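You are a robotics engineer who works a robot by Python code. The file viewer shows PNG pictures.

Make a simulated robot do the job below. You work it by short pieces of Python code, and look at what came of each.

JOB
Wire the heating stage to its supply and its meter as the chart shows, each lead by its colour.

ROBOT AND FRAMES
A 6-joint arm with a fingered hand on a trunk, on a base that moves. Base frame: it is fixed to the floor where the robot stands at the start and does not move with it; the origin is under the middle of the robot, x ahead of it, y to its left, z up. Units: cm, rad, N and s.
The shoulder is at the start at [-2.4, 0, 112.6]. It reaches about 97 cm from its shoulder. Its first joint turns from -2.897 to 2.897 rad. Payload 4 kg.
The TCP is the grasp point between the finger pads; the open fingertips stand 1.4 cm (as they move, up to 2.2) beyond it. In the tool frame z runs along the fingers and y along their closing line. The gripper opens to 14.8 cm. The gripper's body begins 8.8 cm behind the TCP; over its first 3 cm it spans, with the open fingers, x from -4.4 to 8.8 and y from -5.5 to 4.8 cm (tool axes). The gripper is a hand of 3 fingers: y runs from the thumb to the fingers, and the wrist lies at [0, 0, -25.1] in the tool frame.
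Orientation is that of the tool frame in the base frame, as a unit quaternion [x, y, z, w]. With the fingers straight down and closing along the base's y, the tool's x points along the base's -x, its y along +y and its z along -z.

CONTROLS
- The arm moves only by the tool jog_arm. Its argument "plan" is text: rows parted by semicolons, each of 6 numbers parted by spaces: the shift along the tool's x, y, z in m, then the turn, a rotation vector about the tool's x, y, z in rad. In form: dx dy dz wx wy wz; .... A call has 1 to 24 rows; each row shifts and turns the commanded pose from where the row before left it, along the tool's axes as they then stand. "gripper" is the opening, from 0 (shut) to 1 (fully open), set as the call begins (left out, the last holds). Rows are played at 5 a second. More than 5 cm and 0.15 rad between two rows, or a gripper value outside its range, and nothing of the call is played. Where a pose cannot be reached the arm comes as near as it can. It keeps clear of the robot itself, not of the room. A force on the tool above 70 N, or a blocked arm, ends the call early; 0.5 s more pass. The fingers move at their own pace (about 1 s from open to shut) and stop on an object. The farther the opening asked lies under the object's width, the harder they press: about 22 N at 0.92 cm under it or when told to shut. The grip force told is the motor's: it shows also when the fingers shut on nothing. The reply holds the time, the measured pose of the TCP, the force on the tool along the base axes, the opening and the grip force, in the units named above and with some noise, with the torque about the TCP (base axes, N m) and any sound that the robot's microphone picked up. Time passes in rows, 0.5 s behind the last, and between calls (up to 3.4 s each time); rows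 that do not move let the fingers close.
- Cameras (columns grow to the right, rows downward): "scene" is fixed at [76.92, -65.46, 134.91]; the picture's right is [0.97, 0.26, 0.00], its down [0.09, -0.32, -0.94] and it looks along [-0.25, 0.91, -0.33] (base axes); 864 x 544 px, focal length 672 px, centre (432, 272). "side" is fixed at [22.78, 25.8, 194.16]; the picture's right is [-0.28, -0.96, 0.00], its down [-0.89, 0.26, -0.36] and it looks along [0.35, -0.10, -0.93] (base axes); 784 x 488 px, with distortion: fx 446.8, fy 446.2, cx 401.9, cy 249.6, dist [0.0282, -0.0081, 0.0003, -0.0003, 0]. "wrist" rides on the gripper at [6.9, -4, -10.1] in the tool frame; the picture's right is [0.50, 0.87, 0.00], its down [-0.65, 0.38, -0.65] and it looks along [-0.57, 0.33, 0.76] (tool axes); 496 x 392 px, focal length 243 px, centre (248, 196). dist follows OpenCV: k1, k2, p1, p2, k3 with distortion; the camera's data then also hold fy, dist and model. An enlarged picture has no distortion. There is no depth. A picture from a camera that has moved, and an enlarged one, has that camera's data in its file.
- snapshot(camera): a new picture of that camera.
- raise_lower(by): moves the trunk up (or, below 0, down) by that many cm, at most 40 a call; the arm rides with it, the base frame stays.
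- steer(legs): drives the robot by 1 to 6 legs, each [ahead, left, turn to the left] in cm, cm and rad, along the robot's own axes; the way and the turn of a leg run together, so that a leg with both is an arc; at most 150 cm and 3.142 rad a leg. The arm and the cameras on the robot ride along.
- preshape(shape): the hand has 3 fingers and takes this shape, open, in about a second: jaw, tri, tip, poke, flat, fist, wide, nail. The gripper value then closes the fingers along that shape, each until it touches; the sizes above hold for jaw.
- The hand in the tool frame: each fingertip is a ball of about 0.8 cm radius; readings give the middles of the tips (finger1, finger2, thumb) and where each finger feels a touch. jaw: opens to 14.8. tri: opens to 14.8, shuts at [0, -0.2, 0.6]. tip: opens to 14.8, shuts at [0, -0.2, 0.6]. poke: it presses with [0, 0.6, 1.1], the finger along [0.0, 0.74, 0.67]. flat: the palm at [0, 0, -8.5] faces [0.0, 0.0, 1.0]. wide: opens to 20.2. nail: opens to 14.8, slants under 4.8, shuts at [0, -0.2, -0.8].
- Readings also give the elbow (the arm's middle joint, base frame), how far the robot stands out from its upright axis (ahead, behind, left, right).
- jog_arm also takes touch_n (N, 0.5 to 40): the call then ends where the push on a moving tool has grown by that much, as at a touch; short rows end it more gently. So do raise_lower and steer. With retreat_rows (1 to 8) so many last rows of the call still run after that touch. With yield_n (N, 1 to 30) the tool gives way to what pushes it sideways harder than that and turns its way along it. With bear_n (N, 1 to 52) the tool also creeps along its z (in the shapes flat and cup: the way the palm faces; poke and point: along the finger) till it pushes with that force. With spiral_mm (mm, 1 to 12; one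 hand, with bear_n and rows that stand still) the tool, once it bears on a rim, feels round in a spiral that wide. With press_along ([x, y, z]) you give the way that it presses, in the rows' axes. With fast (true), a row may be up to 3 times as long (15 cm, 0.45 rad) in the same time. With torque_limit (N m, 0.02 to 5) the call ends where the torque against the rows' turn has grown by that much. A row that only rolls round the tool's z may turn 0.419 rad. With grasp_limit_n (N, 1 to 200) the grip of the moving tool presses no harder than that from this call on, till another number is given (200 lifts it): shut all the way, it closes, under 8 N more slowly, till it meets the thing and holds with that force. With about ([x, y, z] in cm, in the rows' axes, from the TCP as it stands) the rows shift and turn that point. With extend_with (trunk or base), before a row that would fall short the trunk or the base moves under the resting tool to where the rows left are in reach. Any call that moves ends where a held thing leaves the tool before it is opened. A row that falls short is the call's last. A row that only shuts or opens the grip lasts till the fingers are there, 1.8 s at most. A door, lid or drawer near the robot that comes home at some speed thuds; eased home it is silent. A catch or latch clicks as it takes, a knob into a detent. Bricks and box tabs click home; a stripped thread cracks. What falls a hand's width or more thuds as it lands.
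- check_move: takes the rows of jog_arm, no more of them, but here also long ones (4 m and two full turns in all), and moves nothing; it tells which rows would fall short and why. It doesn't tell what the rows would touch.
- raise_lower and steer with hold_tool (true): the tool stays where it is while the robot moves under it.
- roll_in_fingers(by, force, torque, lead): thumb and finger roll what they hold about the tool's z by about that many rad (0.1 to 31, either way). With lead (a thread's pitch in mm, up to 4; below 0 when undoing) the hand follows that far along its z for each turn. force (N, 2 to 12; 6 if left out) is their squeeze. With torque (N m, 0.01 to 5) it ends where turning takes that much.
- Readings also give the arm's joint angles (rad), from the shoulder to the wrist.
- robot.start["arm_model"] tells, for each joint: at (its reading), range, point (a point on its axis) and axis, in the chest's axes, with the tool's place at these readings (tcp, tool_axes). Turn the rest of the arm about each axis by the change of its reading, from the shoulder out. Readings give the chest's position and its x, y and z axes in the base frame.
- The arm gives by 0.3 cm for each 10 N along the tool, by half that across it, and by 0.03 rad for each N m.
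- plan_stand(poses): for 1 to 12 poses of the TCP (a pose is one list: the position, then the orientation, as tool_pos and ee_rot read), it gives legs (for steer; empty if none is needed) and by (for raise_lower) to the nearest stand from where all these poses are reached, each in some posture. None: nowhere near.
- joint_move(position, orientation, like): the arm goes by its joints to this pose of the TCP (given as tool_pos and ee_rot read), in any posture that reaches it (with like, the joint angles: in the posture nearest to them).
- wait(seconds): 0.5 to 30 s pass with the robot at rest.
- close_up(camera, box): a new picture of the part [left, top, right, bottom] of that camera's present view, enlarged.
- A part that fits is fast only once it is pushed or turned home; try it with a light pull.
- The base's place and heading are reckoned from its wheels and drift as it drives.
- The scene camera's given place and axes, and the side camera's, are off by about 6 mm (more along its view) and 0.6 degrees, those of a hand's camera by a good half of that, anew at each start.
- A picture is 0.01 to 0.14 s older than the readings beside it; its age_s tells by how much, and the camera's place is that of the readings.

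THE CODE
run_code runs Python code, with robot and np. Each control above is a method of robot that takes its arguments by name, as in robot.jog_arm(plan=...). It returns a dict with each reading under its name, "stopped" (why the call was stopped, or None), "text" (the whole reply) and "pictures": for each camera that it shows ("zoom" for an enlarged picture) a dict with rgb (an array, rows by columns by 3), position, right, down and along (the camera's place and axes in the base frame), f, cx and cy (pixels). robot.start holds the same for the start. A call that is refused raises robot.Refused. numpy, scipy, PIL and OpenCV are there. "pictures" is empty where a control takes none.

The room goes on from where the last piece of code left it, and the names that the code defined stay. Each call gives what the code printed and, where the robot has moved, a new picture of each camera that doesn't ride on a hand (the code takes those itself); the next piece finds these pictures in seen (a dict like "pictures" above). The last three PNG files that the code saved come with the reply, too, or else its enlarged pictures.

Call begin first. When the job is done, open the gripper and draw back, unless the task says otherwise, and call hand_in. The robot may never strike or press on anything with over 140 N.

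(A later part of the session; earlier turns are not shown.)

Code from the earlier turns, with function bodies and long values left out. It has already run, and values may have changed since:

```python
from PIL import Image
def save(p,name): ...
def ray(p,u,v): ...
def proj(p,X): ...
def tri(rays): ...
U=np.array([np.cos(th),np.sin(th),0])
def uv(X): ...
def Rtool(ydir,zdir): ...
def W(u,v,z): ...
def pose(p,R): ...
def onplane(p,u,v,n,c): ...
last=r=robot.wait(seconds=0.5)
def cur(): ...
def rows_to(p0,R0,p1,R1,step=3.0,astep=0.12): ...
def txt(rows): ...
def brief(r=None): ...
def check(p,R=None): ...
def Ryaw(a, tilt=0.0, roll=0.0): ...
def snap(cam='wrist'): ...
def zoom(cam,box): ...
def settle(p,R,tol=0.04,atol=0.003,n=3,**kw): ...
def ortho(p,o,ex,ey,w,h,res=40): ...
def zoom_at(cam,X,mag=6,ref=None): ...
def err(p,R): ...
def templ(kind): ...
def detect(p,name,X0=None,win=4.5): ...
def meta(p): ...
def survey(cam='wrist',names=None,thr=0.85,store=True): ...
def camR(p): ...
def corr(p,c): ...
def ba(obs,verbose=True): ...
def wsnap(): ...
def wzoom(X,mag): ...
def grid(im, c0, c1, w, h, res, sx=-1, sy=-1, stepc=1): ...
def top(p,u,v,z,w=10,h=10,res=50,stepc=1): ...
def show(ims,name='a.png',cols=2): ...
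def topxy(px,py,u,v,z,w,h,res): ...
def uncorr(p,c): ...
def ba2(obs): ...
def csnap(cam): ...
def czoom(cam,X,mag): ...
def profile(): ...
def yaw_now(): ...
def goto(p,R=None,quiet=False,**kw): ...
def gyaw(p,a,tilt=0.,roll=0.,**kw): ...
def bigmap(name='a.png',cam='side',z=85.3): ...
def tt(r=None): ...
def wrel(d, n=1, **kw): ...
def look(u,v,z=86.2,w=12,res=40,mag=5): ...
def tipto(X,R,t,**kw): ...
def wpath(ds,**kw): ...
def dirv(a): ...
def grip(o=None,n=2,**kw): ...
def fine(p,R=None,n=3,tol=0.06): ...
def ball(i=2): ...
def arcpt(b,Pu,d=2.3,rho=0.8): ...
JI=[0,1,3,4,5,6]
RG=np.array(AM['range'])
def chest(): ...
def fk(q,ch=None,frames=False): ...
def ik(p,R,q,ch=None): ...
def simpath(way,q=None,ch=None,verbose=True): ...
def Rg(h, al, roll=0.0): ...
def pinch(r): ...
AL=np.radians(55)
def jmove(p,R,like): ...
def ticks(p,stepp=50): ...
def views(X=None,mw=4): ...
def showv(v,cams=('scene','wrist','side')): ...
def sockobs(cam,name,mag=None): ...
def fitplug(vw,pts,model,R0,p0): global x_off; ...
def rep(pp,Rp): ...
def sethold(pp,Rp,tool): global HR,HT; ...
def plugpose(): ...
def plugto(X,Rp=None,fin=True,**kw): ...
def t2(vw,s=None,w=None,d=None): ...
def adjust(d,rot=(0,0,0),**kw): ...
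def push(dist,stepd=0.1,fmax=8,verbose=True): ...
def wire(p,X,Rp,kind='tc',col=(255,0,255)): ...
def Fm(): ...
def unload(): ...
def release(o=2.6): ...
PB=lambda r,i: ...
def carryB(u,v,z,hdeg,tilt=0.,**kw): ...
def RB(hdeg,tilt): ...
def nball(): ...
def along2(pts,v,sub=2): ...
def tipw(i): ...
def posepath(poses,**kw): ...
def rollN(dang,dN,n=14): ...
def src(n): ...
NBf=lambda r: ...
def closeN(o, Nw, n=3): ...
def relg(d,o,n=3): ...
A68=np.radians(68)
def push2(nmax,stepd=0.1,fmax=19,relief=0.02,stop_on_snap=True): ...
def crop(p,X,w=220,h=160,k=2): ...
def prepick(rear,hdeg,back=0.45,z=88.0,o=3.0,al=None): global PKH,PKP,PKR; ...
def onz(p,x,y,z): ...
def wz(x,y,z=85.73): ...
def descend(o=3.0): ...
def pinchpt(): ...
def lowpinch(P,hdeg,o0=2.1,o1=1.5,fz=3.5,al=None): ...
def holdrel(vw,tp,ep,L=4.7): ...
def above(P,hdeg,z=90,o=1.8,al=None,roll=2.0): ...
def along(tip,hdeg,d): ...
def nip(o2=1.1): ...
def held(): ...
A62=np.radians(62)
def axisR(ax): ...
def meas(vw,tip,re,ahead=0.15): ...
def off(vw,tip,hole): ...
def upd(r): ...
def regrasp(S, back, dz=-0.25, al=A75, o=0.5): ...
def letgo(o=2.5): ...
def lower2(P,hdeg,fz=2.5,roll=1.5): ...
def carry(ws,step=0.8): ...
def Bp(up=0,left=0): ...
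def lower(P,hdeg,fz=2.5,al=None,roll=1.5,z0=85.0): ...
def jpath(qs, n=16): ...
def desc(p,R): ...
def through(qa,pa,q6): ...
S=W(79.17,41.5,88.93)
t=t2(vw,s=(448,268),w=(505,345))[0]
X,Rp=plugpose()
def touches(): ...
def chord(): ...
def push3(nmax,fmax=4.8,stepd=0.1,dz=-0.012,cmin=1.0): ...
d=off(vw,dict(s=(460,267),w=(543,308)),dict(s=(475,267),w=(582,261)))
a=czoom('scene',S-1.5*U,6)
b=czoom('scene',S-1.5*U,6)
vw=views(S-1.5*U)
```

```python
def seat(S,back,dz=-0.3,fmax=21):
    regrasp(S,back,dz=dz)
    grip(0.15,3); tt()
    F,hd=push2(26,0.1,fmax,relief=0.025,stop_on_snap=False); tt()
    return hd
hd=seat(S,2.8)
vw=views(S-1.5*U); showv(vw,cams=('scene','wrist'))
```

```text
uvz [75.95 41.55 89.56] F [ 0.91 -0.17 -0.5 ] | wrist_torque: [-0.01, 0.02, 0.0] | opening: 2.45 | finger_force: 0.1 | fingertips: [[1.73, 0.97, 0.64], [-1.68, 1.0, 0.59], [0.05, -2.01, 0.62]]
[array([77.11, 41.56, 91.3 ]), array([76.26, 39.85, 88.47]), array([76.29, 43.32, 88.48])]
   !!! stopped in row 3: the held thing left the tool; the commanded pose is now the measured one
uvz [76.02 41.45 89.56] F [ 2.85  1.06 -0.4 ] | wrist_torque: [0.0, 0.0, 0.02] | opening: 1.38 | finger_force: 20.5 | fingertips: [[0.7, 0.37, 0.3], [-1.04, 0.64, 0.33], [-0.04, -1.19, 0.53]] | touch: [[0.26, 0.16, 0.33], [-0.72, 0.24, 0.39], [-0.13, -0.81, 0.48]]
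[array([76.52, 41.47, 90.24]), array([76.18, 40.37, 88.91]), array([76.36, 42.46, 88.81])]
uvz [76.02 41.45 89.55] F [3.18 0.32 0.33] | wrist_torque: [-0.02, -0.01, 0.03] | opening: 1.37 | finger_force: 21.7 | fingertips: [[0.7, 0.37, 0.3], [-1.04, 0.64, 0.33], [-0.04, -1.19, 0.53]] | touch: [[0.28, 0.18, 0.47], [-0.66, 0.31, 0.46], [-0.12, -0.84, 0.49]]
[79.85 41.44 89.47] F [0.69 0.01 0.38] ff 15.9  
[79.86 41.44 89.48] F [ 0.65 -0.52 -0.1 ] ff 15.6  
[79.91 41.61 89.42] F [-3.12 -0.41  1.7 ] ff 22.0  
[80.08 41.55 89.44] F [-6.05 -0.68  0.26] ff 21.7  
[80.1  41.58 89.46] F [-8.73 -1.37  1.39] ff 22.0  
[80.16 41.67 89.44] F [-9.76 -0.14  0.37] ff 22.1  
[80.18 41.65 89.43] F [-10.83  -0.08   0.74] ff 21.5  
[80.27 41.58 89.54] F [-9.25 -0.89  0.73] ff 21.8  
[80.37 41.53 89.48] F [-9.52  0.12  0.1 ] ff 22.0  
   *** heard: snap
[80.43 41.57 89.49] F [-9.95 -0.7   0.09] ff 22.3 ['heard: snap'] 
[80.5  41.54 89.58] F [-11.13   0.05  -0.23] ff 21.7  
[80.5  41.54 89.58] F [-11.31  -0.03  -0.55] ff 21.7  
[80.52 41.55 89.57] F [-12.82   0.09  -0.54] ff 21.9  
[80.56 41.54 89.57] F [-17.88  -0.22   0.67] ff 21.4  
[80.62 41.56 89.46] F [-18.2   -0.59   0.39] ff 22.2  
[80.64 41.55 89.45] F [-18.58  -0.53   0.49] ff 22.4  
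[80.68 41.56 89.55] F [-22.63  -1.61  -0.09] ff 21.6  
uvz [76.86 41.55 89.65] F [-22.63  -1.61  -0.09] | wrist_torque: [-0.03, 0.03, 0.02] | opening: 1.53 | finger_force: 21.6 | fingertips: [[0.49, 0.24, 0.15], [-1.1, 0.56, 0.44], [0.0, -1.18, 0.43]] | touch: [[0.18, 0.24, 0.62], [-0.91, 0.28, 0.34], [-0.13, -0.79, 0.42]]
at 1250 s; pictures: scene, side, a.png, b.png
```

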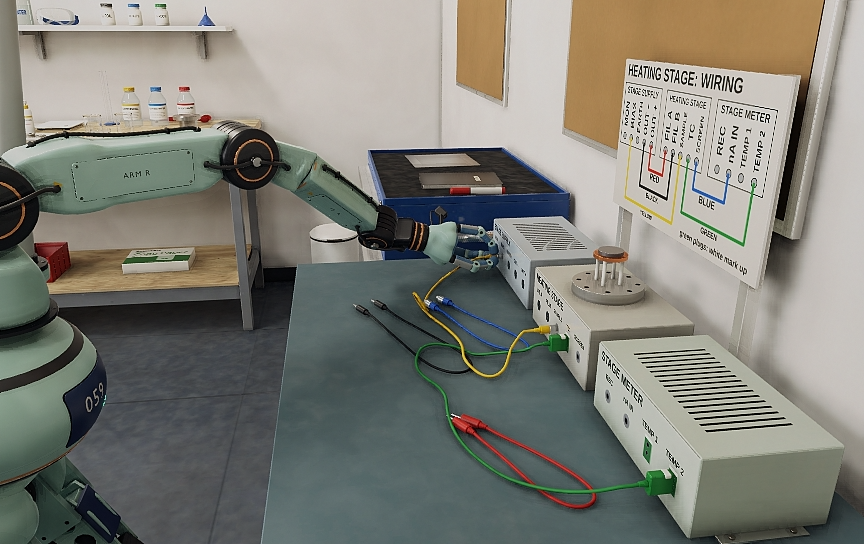

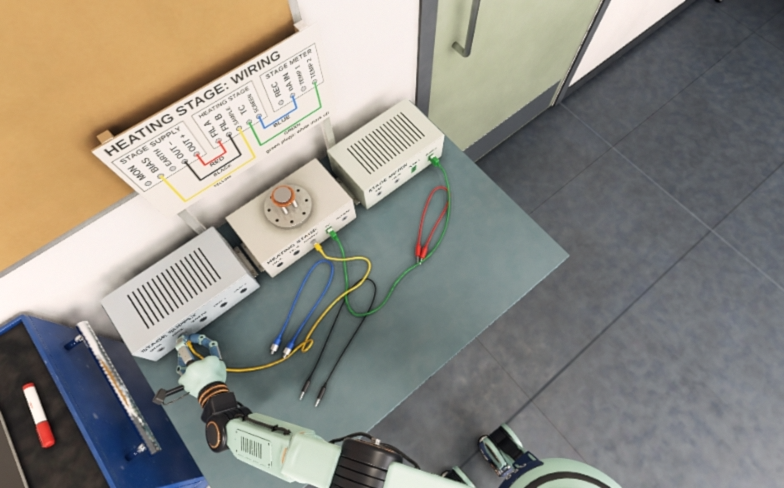

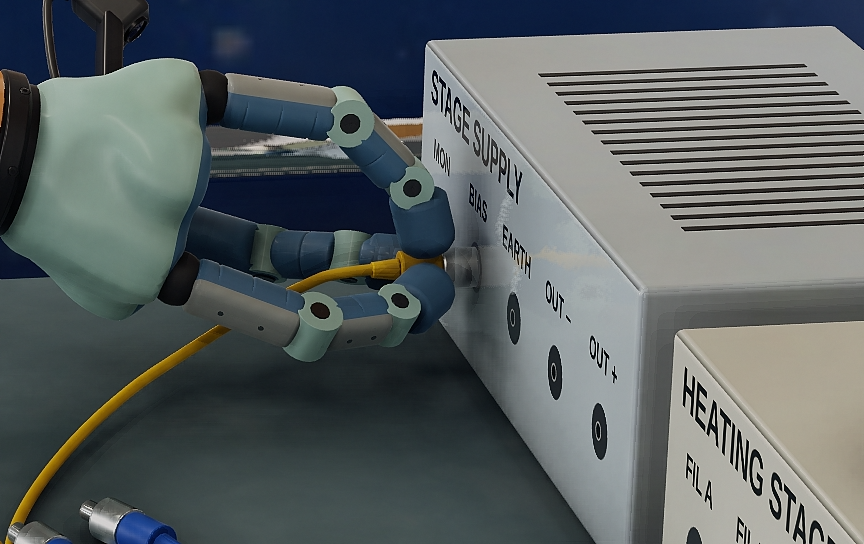

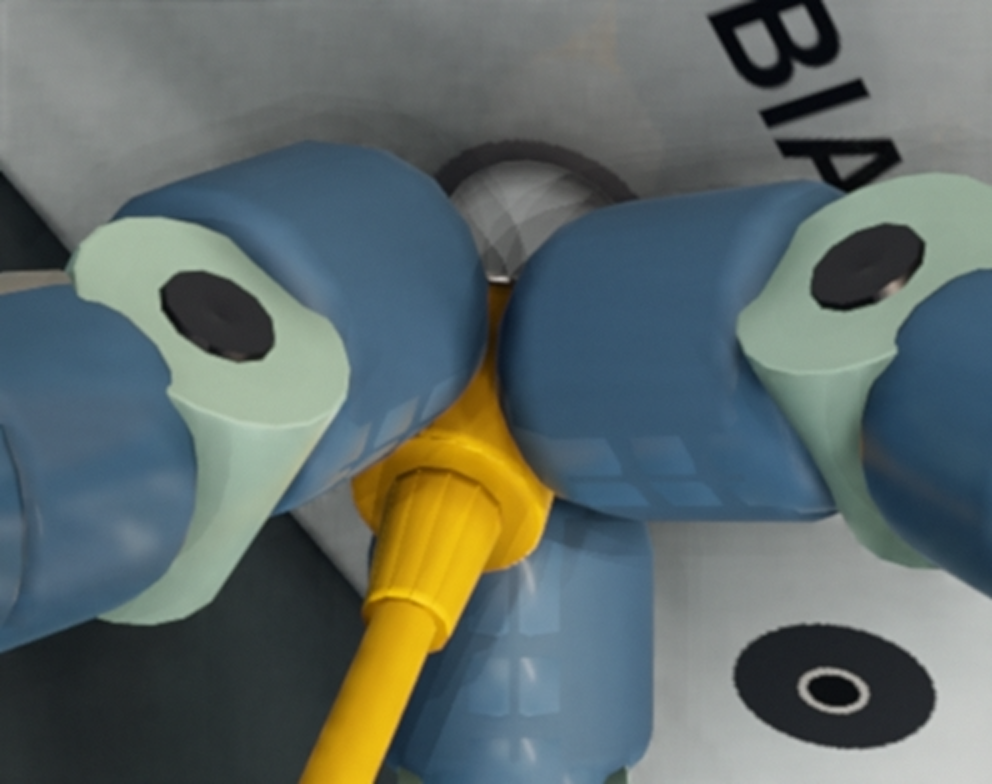

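```python
letgo()
show([crop(czoom('scene',S-1.5*U,6),S-1.5*U,130,90,3)],'b.png')
w=[(W(55,44,108),Rg(0.3,A68))]
simpath(w); goto(*w[0],step=3)
bigmap('a.png')
pd=czoom('side',W(57,22,86),5); show([top(pd,57,22,85.75,24,22,42)],'c.png')
```

```text
unloaded [-1.66  1.74 -2.26]
uvz [76.85 41.44 89.7 ] F [-0.7   0.62 -0.69] | wrist_torque: [-0.01, 0.01, 0.0] | opening: 2.47 | finger_force: 0.1 | fingertips: [[1.69, 0.92, 0.46], [-1.68, 1.05, 0.62], [0.0, -2.01, 0.58]]
uvz [71.86 41.39 97.42] F [ 0.88  0.27 -0.6 ] | wrist_torque: [-0.01, 0.01, -0.02] | opening: 2.47 | finger_force: 0.0 | fingertips: [[1.79, 0.97, 0.63], [-1.68, 1.05, 0.62], [0.0, -2.01, 0.58]]
[ 55.  44. 108.] q [-0.8   0.51  1.88  0.82 -0.69  0.46] maxstep 0.09 min|q6| 0.69 
uvz [ 55.09  44.06 107.94] F(uvz) [-0.45 -0.03  0.3 ] open 2.47 ff 0.2 stop None
at 1262 s; pictures: scene, side, b.png, a.png, c.png
```

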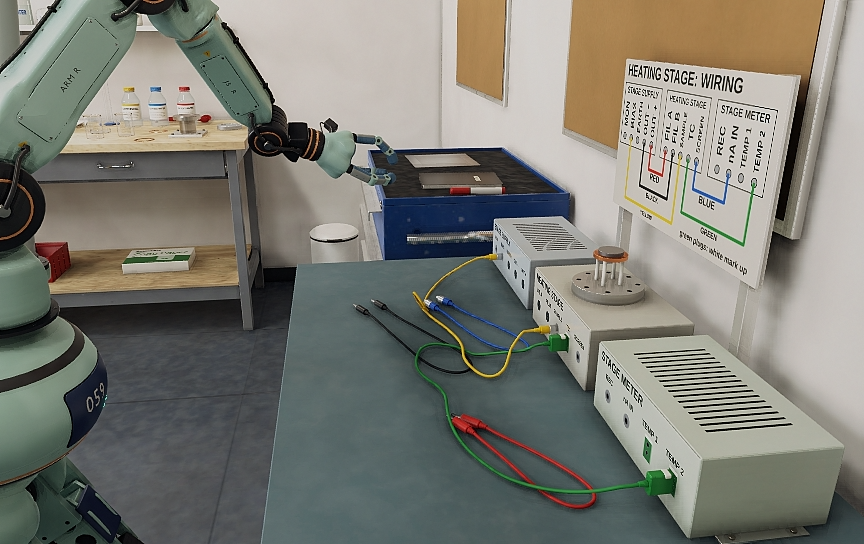

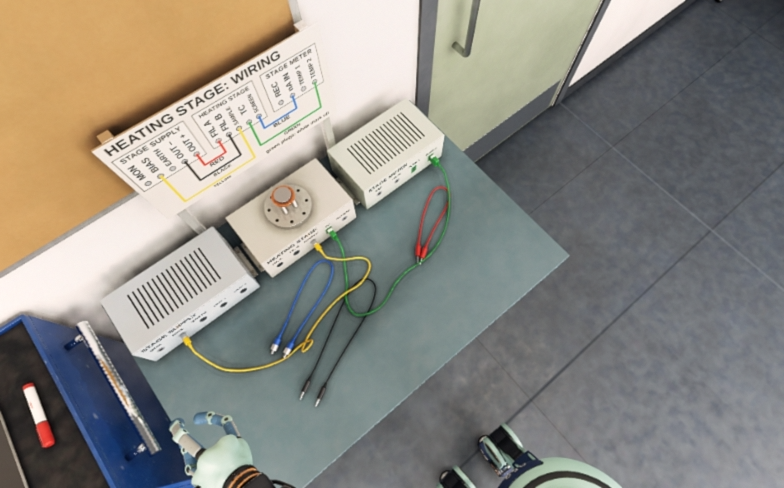

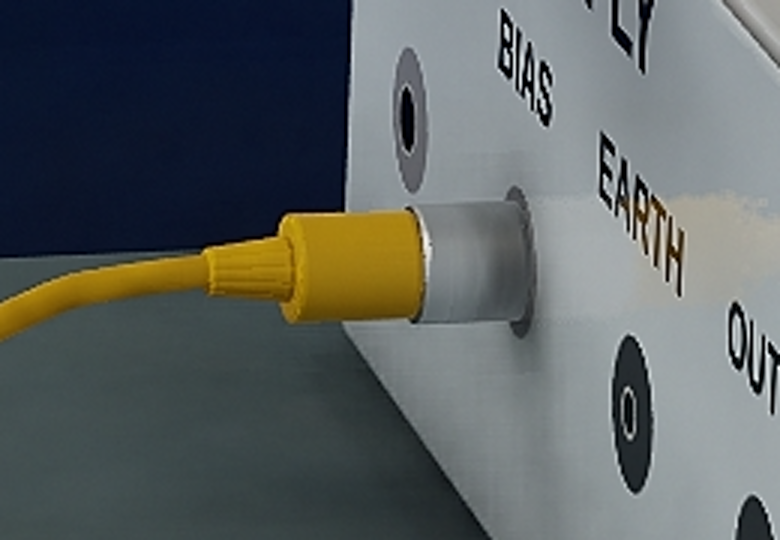

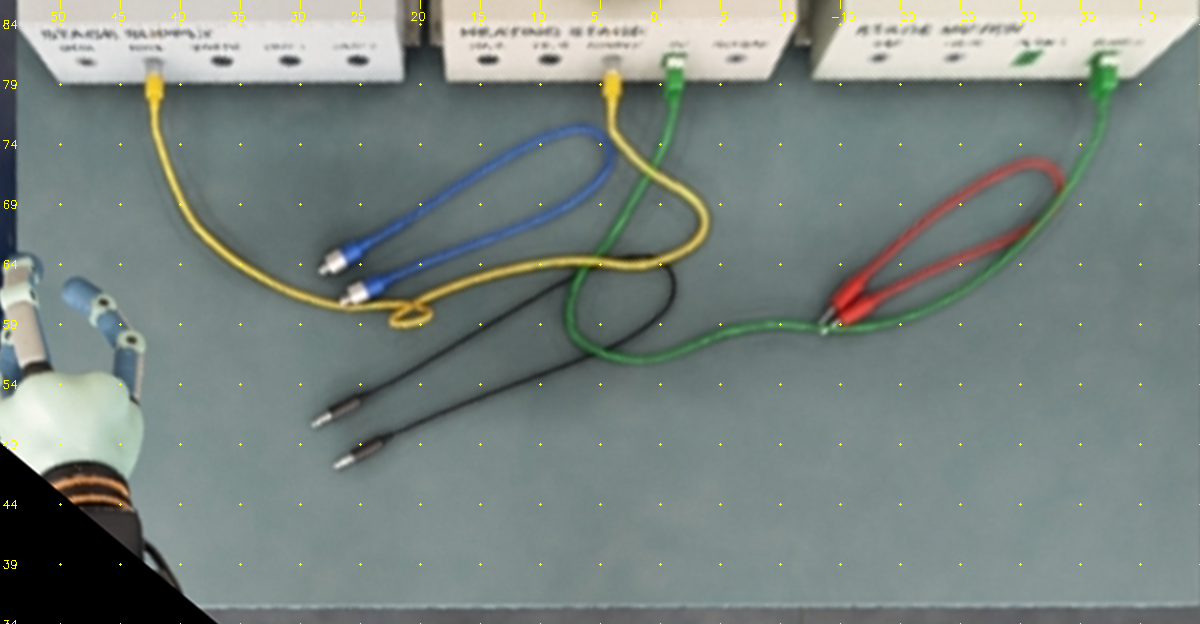

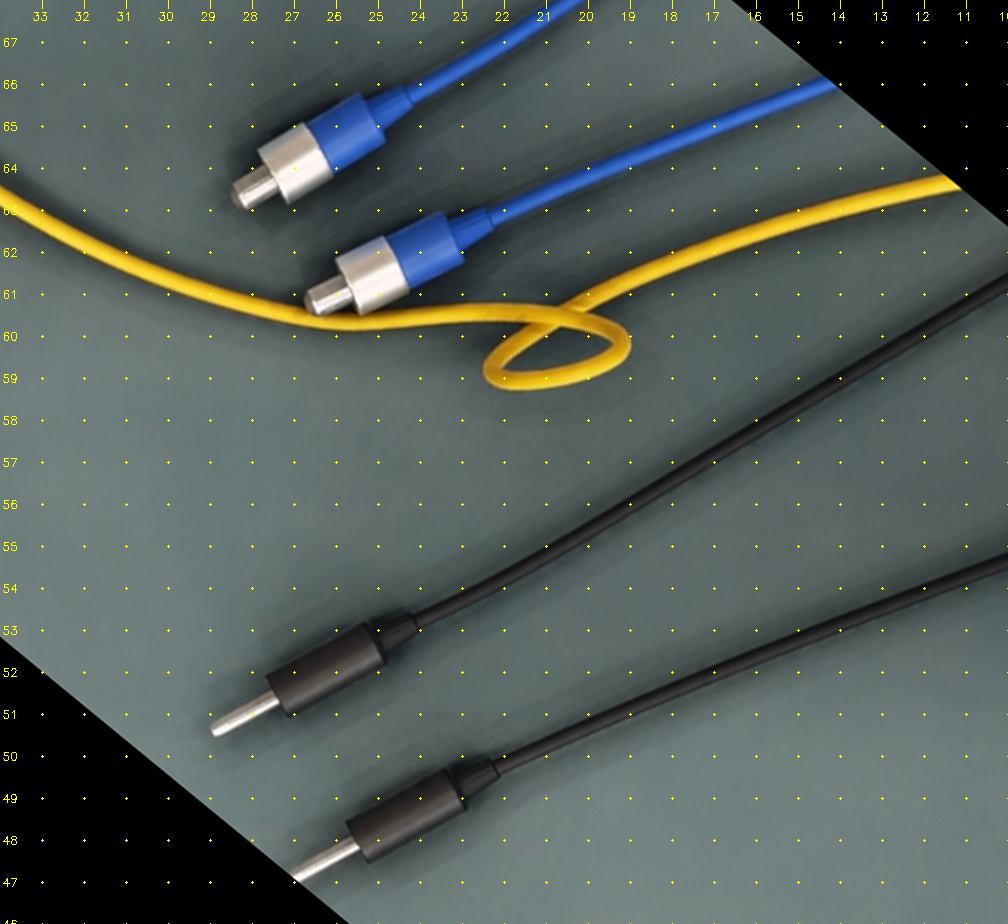

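```python
bigmap('a.png')
pz=czoom('side',W(61,26,85.7),5)
Image.fromarray(top(pz,61,26,85.7,18,16,50)).save('b.png')
Image.fromarray(np.asarray(csnap('scene')['rgb']).astype(np.uint8)).save('c.png')
tt(); print(last['joint angles'], desc(*cur()))
```

```text
uvz [ 55.09  44.06 107.94] F [-0.45 -0.03  0.3 ] | wrist_torque: [-0.02, 0.01, -0.01] | opening: 2.47 | finger_force: 0.2 | fingertips: [[1.79, 0.97, 0.63], [-1.68, 1.05, 0.62], [0.0, -2.01, 0.58]]
[-0.798, 0.522, 0.0, 1.873, 0.817, -0.702, 0.469] (array([ 55.09,  44.06, 107.94]), 17, 68)
at 1262 s; pictures: a.png, b.png, c.png
```

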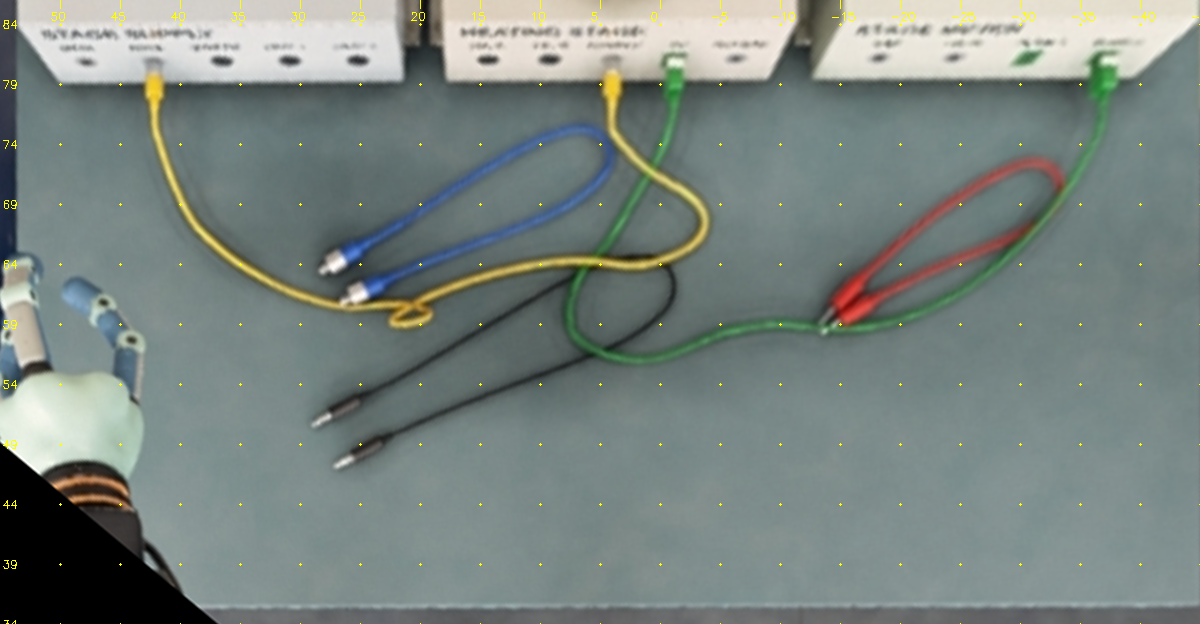

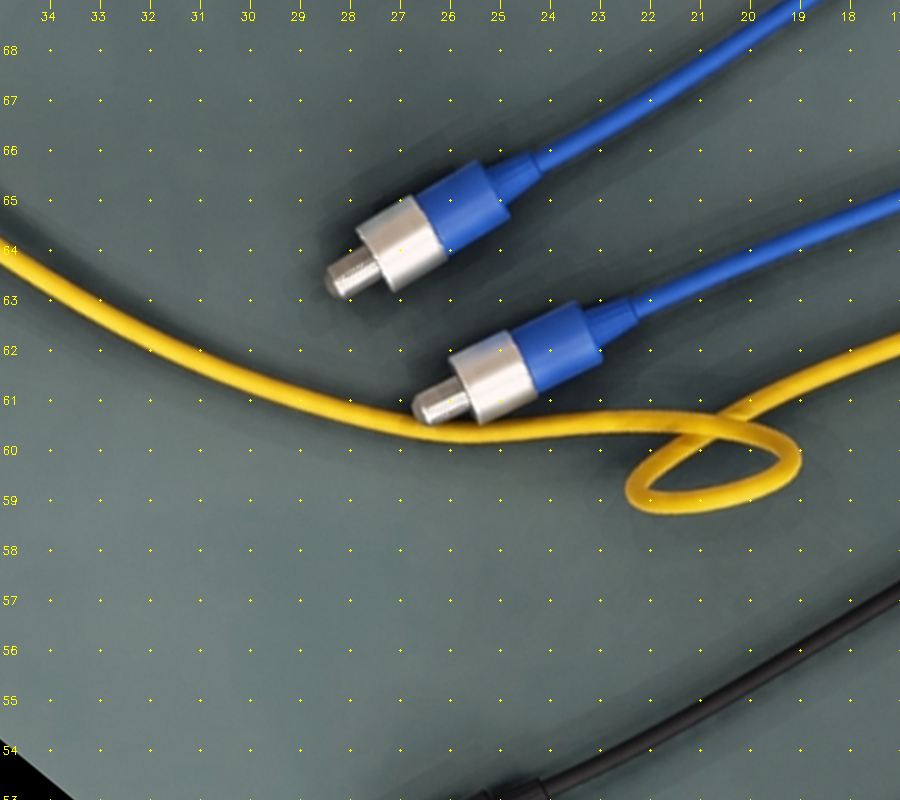

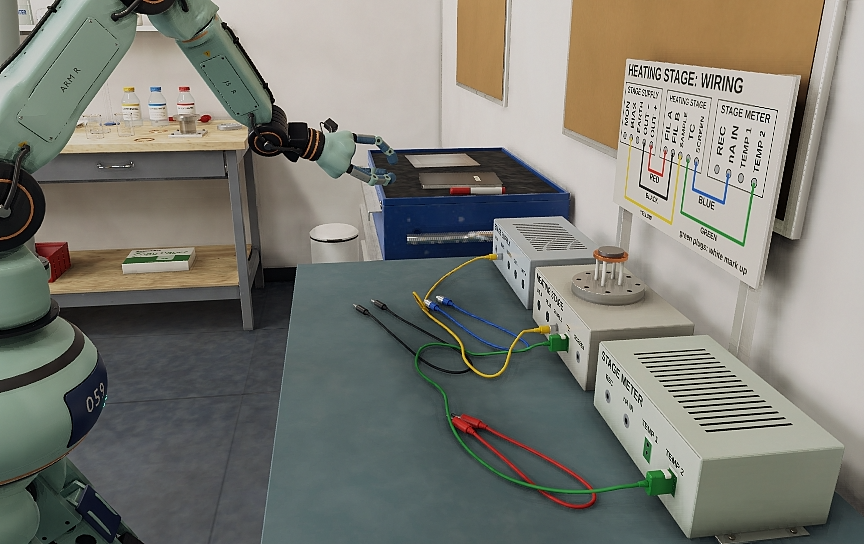

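```python
pz=czoom('side',W(62,-17,85.7),5)
Image.fromarray(top(pz,62,-17,85.7,18,16,50)).save('b.png')
Image.fromarray(crop(czoom('scene',W(61,-17,86),5),W(61,-17,86),300,200,1)).save('a.png')
import inspect
print(RG[JI])
print(last['text'])
for nm,P,h in (('blueA',along((63.35,28.4),119.5,3.15),119.5),('redR',along((59.2,-13.3),133,3.95),133),('black1',along((50.6,28.95),118,3.95),118)):
    print(nm,P)
    pt=pinch(1.7)
    ws=[]
    for hh,z in ((40,105),(80,100),(h,95),(h,85.8)):
        R=Rg(np.radians(hh),AL); ws.append((W(P[0],P[1],z)-R@pt,R))
    simpath(ws)
```

```text
[[-2.86  2.86]
 [-1.47  2.06]
 [ 0.03  2.57]
 [-2.86  2.86]
 [-2.01  2.01]
 [-3.    3.  ]]
t: 1261.7
tool_pos: [33.21, 62.23, 107.94]
ee_rot: [0.678, 0.476, 0.558, -0.049]
force: [-0.4, -0.2, 0.3]
wrist_torque: [-0.02, 0.01, -0.01]
opening: 2.47
finger_force: 0.2
shape: jaw
fingertips: [[1.79, 0.97, 0.63], [-1.68, 1.05, 0.62], [0.0, -2.01, 0.58]]
joint angles: [-0.798, 0.522, 0.0, 1.873, 0.817, -0.702, 0.469]
elbow: [8.61, 23.64, 142.02]
joints allow a turn about the tool's z of: [2.443, -3.491]
trunk travel left (down, up): [-28.4, 3.3]
robot x, y, heading: [-1.05, 2.99, 0.404]
stands out: [56.9, 27.1, 48.0, 26.0]
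chest position: [-5.46, 0.79, 113.79]
chest axes: [[0.9137, 0.3876, -0.122], [-0.3905, 0.9206, -0.0001], [0.1123, 0.0477, 0.9925]]
blueA [64.9  25.66]
[ 64.91  25.67 106.03] q [-0.2   0.49  1.74 -1.35 -0.41  2.05] maxstep 0.31 min|q6| 0.34 
[ 64.9   25.67 101.03] q [-0.05  0.83  1.23 -2.01 -1.08  2.19] maxstep 0.12 min|q6| 0.49 
[64.9  25.67 96.03] q [-0.07  1.27  0.45 -2.34 -1.77  2.11] maxstep 0.26 min|q6| 1.16 {'reach'}
[64.9  25.67 86.83] q [-0.07  1.39  0.45 -2.36 -1.69  2.03] maxstep 0.03 min|q6| 1.69 {'reach'}
redR [ 61.89 -16.19]
[ 61.9  -16.18 106.03] q [ 0.6   0.64  1.49 -1.89 -1.06  2.14] maxstep 0.12 min|q6| 0.57 
[ 61.9  -16.18 101.03] q [ 0.58  1.21  0.47 -2.2  -1.78  2.19] maxstep 0.24 min|q6| 1.14 
[ 61.89 -16.18  96.03] q [ 0.41  1.26  0.47 -2.84 -2.19  1.39] maxstep 0.08 min|q6| 1.83 {'reach', 5}
[ 61.89 -16.18  86.83] q [ 0.41  1.37  0.47 -2.84 -2.09  1.37] maxstep 0.03 min|q6| 2.09 {'reach', 5}
black1 [52.45 25.46]
[ 52.46  25.47 106.03] q [-0.25  0.25  2.18 -0.88 -0.46  1.57] maxstep 0.25 min|q6| 0.44 
[ 52.46  25.47 101.03] q [-0.05  0.55  1.8  -1.83 -0.97  1.86] maxstep 0.18 min|q6| 0.52 
[52.45 25.47 96.03] q [-0.07  0.93  1.18 -2.3  -1.48  1.86] maxstep 0.09 min|q6| 1.03 
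[52.45 25.47 86.83] q [-0.07  1.1   1.12 -2.29 -1.41  1.78] maxstep 0.05 min|q6| 1.41
at 1262 s; pictures: b.png, a.png
```

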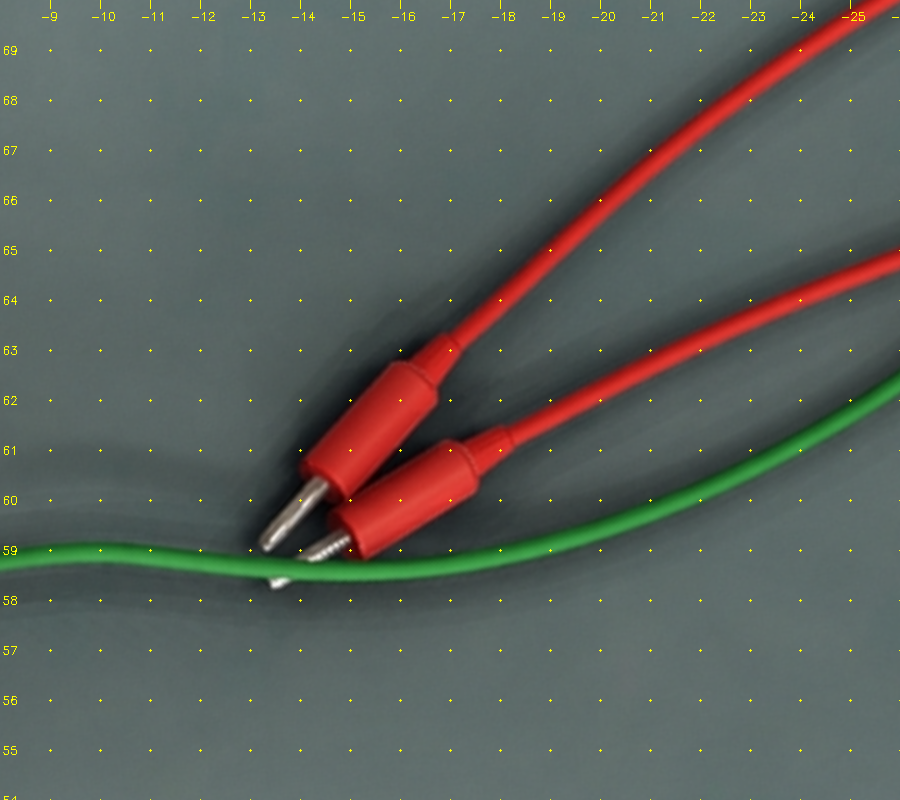

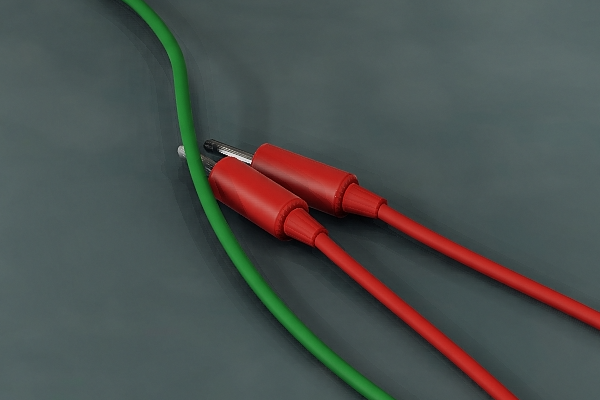

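```python
pt=pinch(1.7)
def PP(u,v,z,h,al=None):
    R=Rg(np.radians(h),AL if al is None else al); return (W(u,v,z)-R@pinch(1.7),R)
ws=[PP(56,25,106,0,A68),PP(58,0,104,-25,A62),PP(63,-21.8,98,-61),PP(63,-21.8,85.8,-61),PP(60,-16,85.8,-59),PP(60,-16,89,-59),PP(45,-2,88,-75),PP(45,-2,85.8,-75)]
q,ok=simpath(ws); print(ok)
```

```text
[ 55.78  25.   107.01] q [-0.59  0.38  2.15  0.8  -0.83  0.61] maxstep 0.04 min|q6| 0.72 
[ 57.9    0.05 105.02] q [-0.17  0.34  2.18  0.89 -0.72  0.59] maxstep 0.04 min|q6| 0.72 
[ 63.01 -21.81  99.03] q [ 0.12  0.68  1.62  1.61 -0.71  0.11] maxstep 0.08 min|q6| 0.68 
[ 63.01 -21.81  86.83] q [ 0.11  0.92  1.56  1.4  -0.73  0.39] maxstep 0.05 min|q6| 0.71 
[ 60.01 -16.01  86.83] q [ 0.02  0.86  1.73  1.35 -0.79  0.53] maxstep 0.06 min|q6| 0.75 
[ 60.01 -16.01  90.03] q [ 0.02  0.79  1.75  1.39 -0.78  0.46] maxstep 0.04 min|q6| 0.78 
[45.   -2.01 89.03] q [-0.34  0.73  2.01  1.82 -1.05  0.72] maxstep 0.05 min|q6| 0.81 
[45.   -2.01 86.83] q [-0.34  0.79  1.99  1.8  -1.04  0.76] maxstep 0.03 min|q6| 1.04 
True
at 1262 s; pictures: none, as the robot has not moved
```

```python
for p,R in ws[:3]:
    goto(p,R,step=2.5,astep=0.1,quiet=True); tt()
above((63.1,-21.8),-62,z=88.5)
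vw=views(W(61.5,-18.5,85.7),2.5); showv(vw)
print([tipw(i) for i in range(3)])
```

```text
uvz [ 55.76  25.15 106.81] F [0.13 0.81 0.5 ] | wrist_torque: [-0.02, 0.01, -0.02] | opening: 2.47 | finger_force: 0.1 | fingertips: [[1.79, 0.97, 0.63], [-1.68, 1.05, 0.62], [0.0, -2.01, 0.58]]
uvz [ 57.94   0.06 105.45] F [ 0.05 -0.13 -0.5 ] | wrist_torque: [-0.03, -0.02, -0.01] | opening: 2.47 | finger_force: 0.0 | fingertips: [[1.79, 0.97, 0.63], [-1.68, 1.05, 0.62], [0.0, -2.01, 0.58]]
uvz [ 62.85 -21.95  98.83] F [-0.38 -0.38 -0.4 ] | wrist_torque: [0.02, -0.04, 0.03] | opening: 2.47 | finger_force: 0.0 | fingertips: [[1.79, 0.97, 0.63], [-1.68, 1.05, 0.62], [0.0, -2.01, 0.58]]
[ 63.01 -21.76  94.54] q [ 0.12  0.76  1.62  1.51 -0.71  0.27] maxstep 0.08 min|q6| 0.71 
[ 63.01 -21.76  89.54] q [ 0.12  0.86  1.59  1.43 -0.72  0.39] maxstep 0.06 min|q6| 0.72 
[ 63.01 -21.76  86.84] q [ 0.12  0.92  1.57  1.39 -0.73  0.44] maxstep 0.03 min|q6| 0.72 
uvz [ 62.94 -21.92  89.6 ] F [ 0.03 -0.45  0.6 ] | wrist_torque: [0.03, 0.02, -0.01] | opening: 1.82 | finger_force: 0.0 | fingertips: [[1.5, 0.83, 0.63], [-1.42, 0.92, 0.58], [0.0, -1.65, 0.65]]
[array([ 63.64, -23.24,  90.64]), array([ 61.66, -22.64,  88.58]), array([ 64.26, -21.28,  88.6 ])]
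at 1274 s; pictures: scene, side, a.png, b.png, c.png
```

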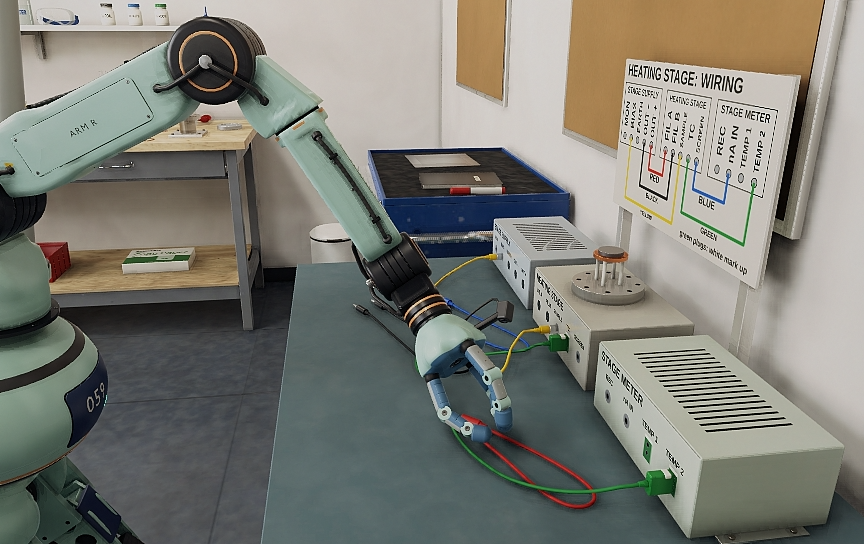

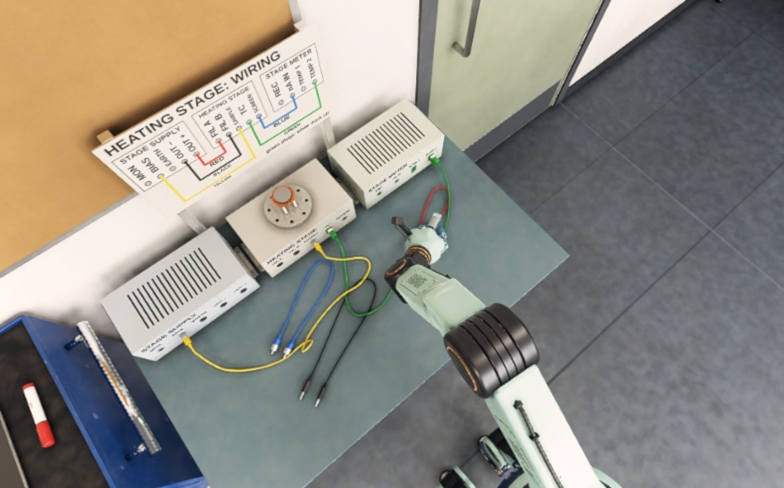

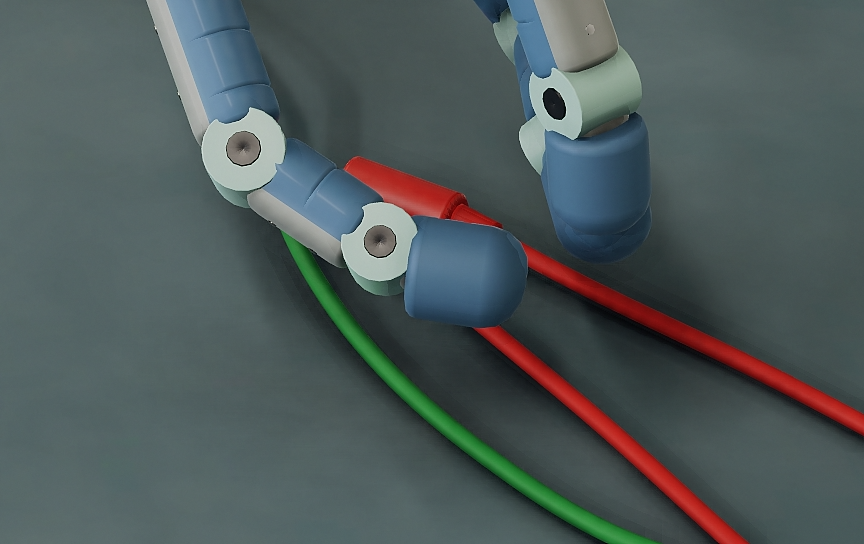

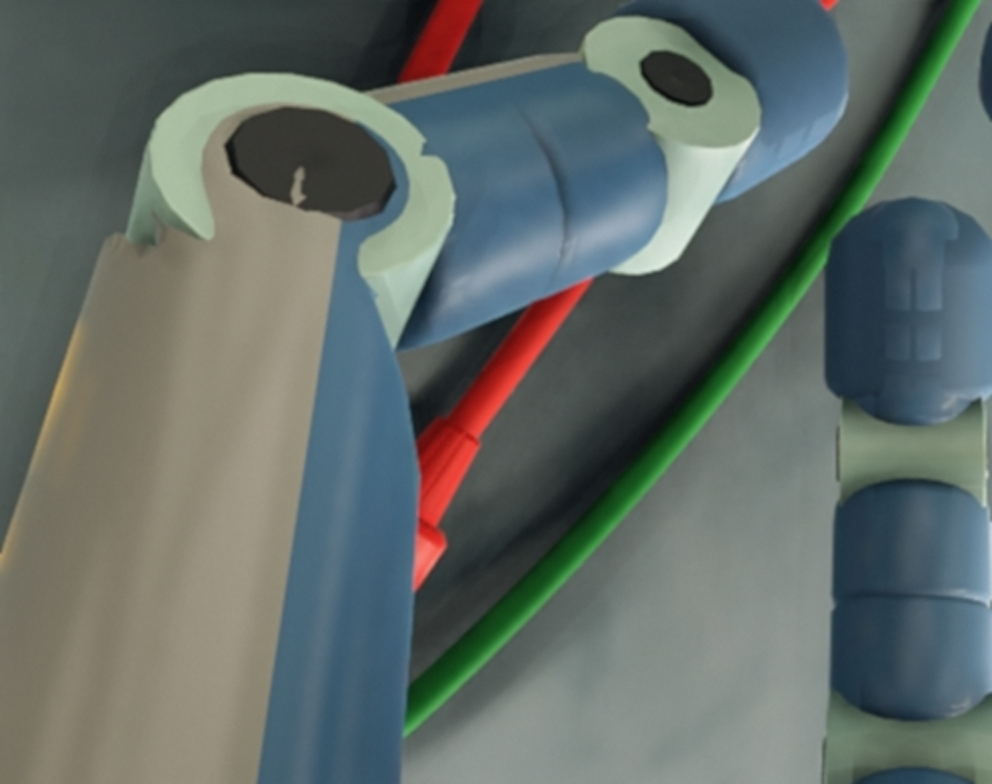

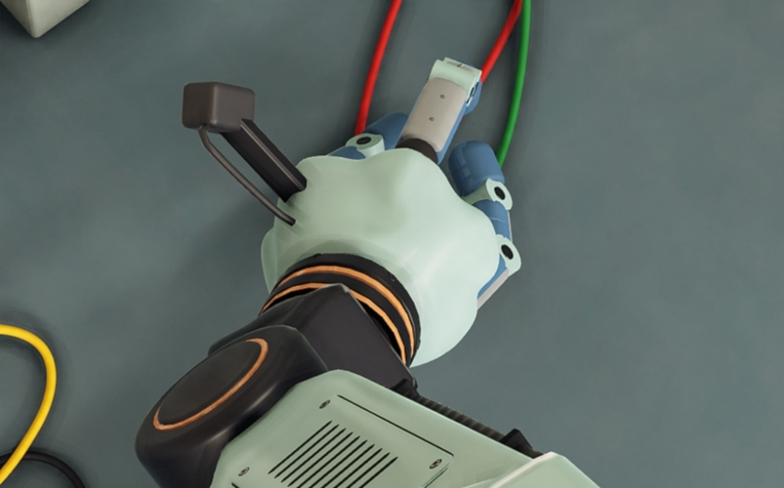

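```python
print('relief end',wz(463,430,85.68),'cord',wz(570,285,85.5),'green',wz(700,412,85.3),wz(900,130,85.25))
grip(2.15,3)
print([tipw(i) for i in range(3)])
lower((63.15,-21.75),-62,fz=1.5)
wrel((0,0,0.08),1); print([tipw(i) for i in range(3)])
```

```text
relief end [ 61.26 -18.02  85.68] cord [ 62.23 -19.83  85.5 ] green [ 59.89 -21.13  85.3 ] [ 62.32 -25.81  85.25]
[array([ 63.63, -23.27,  90.78]), array([ 61.48, -22.64,  88.51]), array([ 64.34, -21.16,  88.58])]
at [array([ 64.09, -22.93,  88.44]), array([ 61.91, -22.29,  86.2 ]), array([ 64.79, -20.83,  86.21])]
uvz [ 63.17 -21.7   87.01] F [-0.17 -0.31  1.9 ] | wrist_torque: [-0.01, 0.06, -0.02] | opening: 2.16 | finger_force: 0.0 | fingertips: [[1.6, 0.9, 0.58], [-1.48, 0.93, 0.56], [0.01, -1.8, 0.63]]
down [array([ 63.89, -23.06,  88.17]), array([ 61.82, -22.41,  85.99]), array([ 64.57, -20.96,  85.95])]
[array([ 63.9 , -23.08,  88.22]), array([ 61.77, -22.39,  85.91]), array([ 64.58, -20.99,  86.  ])]
at 1284 s; pictures: scene, side
```

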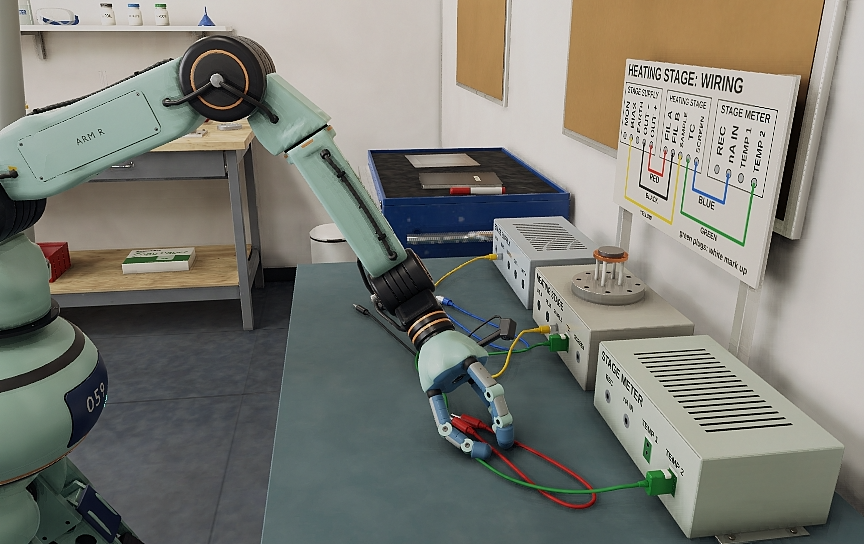

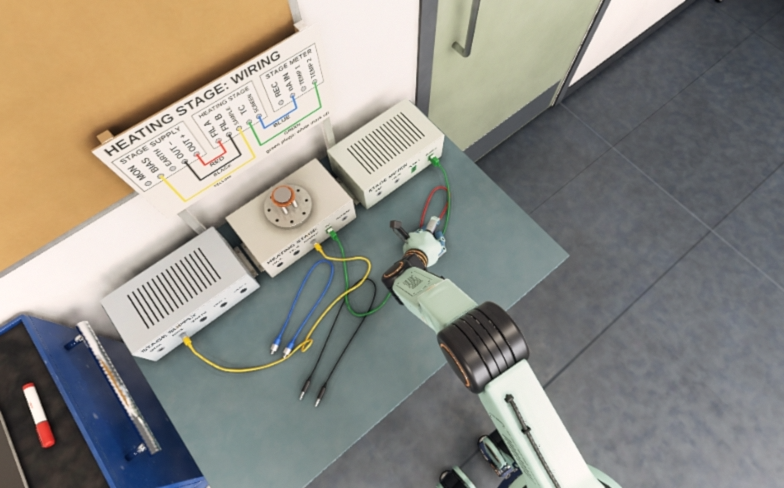

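```python
vw=views(W(61.5,-18.5,85.7),2.5); showv(vw); print(last['text'])
```

```text
t: 1283.8
tool_pos: [66.63, 4.99, 87.06]
ee_rot: [0.885, -0.072, 0.384, 0.253]
force: [1.0, -0.5, 1.9]
wrist_torque: [-0.01, 0.03, 0.03]
opening: 2.22
finger_force: 0.1
shape: jaw
fingertips: [[1.6, 0.9, 0.58], [-1.62, 0.89, 0.58], [0.01, -1.8, 0.63]]
joint angles: [0.113, 0.922, 0.0, 1.55, 1.424, -0.728, 0.389]
elbow: [30.28, 12.07, 129.07]
joints allow a turn about the tool's z of: [2.618, -3.316]
trunk travel left (down, up): [-28.4, 3.3]
robot x, y, heading: [-1.04, 2.99, 0.404]
stands out: [68.1, 27.1, 33.4, 27.1]
chest position: [-5.46, 0.78, 113.8]
chest axes: [[0.9137, 0.3876, -0.1218], [-0.3905, 0.9206, 0.0], [0.1122, 0.0476, 0.9926]]
at 1284 s; pictures: a.png, b.png, c.png
```

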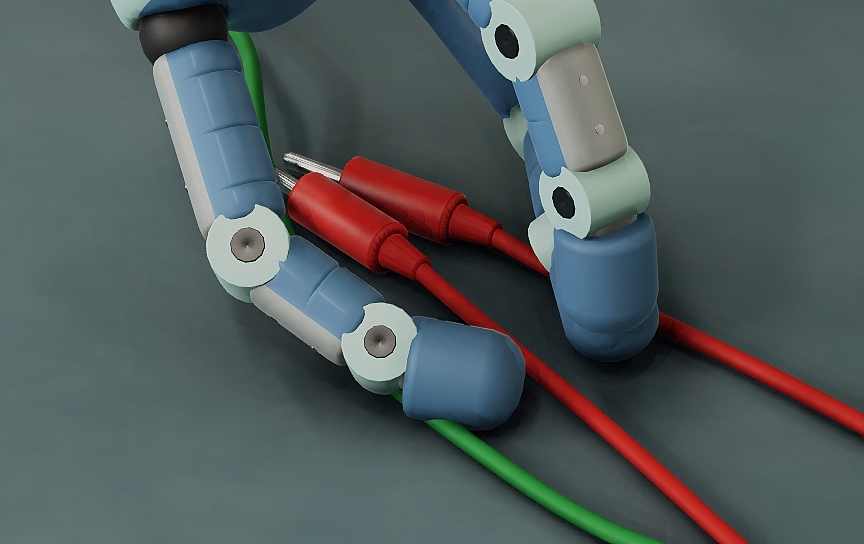

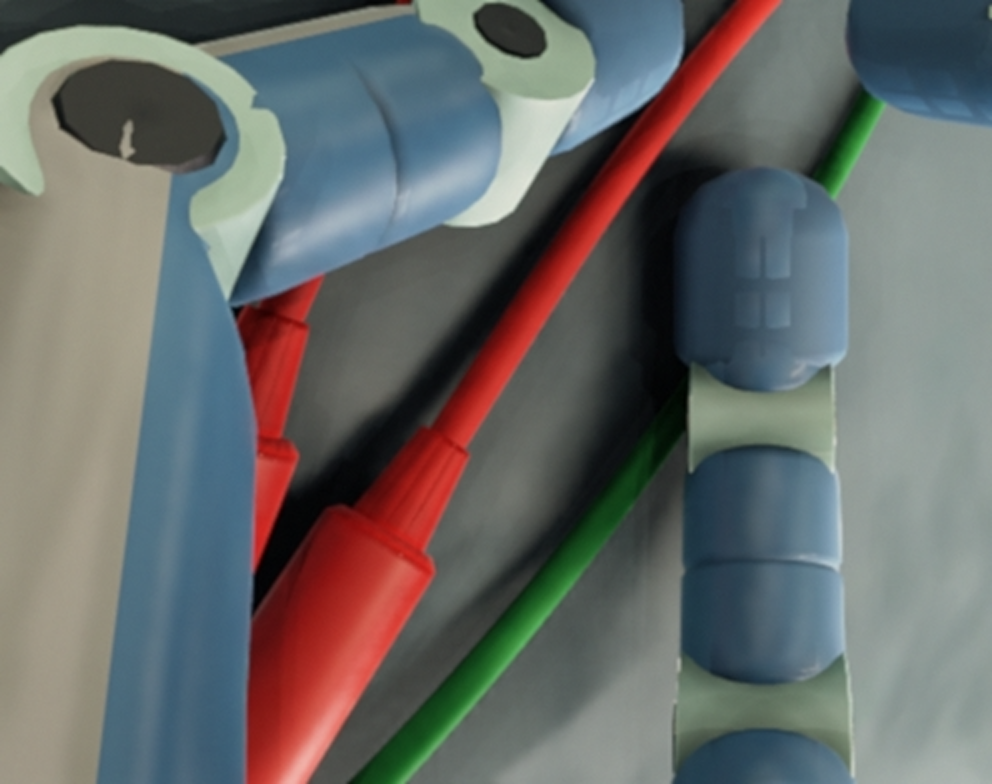

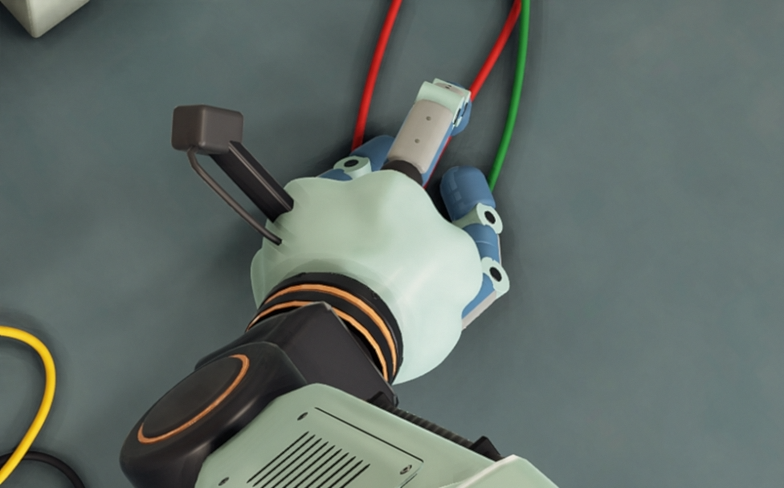

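```python
print(t2(vw,s=(424,268),w=(452,437)))
for k in ((500,357),(560,270),(610,197)):
    o,d=ray(vw['wrist'],k[0]/2,k[1]/2)
    # nearest to plane of the cord seen by scene camera
    o2,d2=ray(vw['scene'],424,268); _,d3=ray(vw['scene'],540,370); nrm=np.cross(d2,d3)
    print(uv(o+d*((o2-o)@nrm)/(d@nrm)))
relg((0,0,0.0),1.55,2)
R=cur()[1]
tipto(W(62.05,-19.45,86.0),R,pinchpt(),step=0.3,quiet=True,touch_n=3); tt(); print([tipw(i) for i in range(3)])
vw=views(W(61.5,-18.5,85.7),2.5); showv(vw)
```

```text
(array([63.44,  7.67, 85.54]), [0.08, 0.08])
[ 61.71 -18.78  85.48]
[ 62.22 -19.81  85.39]
[ 62.69 -20.75  85.29]
uvz [ 63.19 -21.72  87.05] F [-0.13  0.11  0.44] | wrist_torque: [0.0, 0.02, 0.0] | opening: 1.5 | finger_force: 0.0 | fingertips: [[1.35, 0.73, 0.59], [-1.33, 0.82, 0.63], [-0.01, -1.54, 0.62]]
    [array([ 63.85, -22.92,  87.96]), array([ 62.03, -22.43,  86.05]), array([ 64.41, -21.14,  86.08])]
uvz [ 61.98 -19.42  86.96] F [ 0.68 -0.95  2.2 ] | wrist_torque: [-0.01, -0.03, 0.01] | opening: 1.51 | finger_force: 0.1 | fingertips: [[1.4, 0.68, 0.6], [-1.25, 0.84, 0.53], [-0.01, -1.54, 0.62]]
[array([ 62.71, -20.6 ,  87.89]), array([ 60.82, -20.08,  86.08]), array([ 63.2 , -18.84,  85.99])]
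at 1287 s; pictures: scene, side, a.png, b.png, c.png
```

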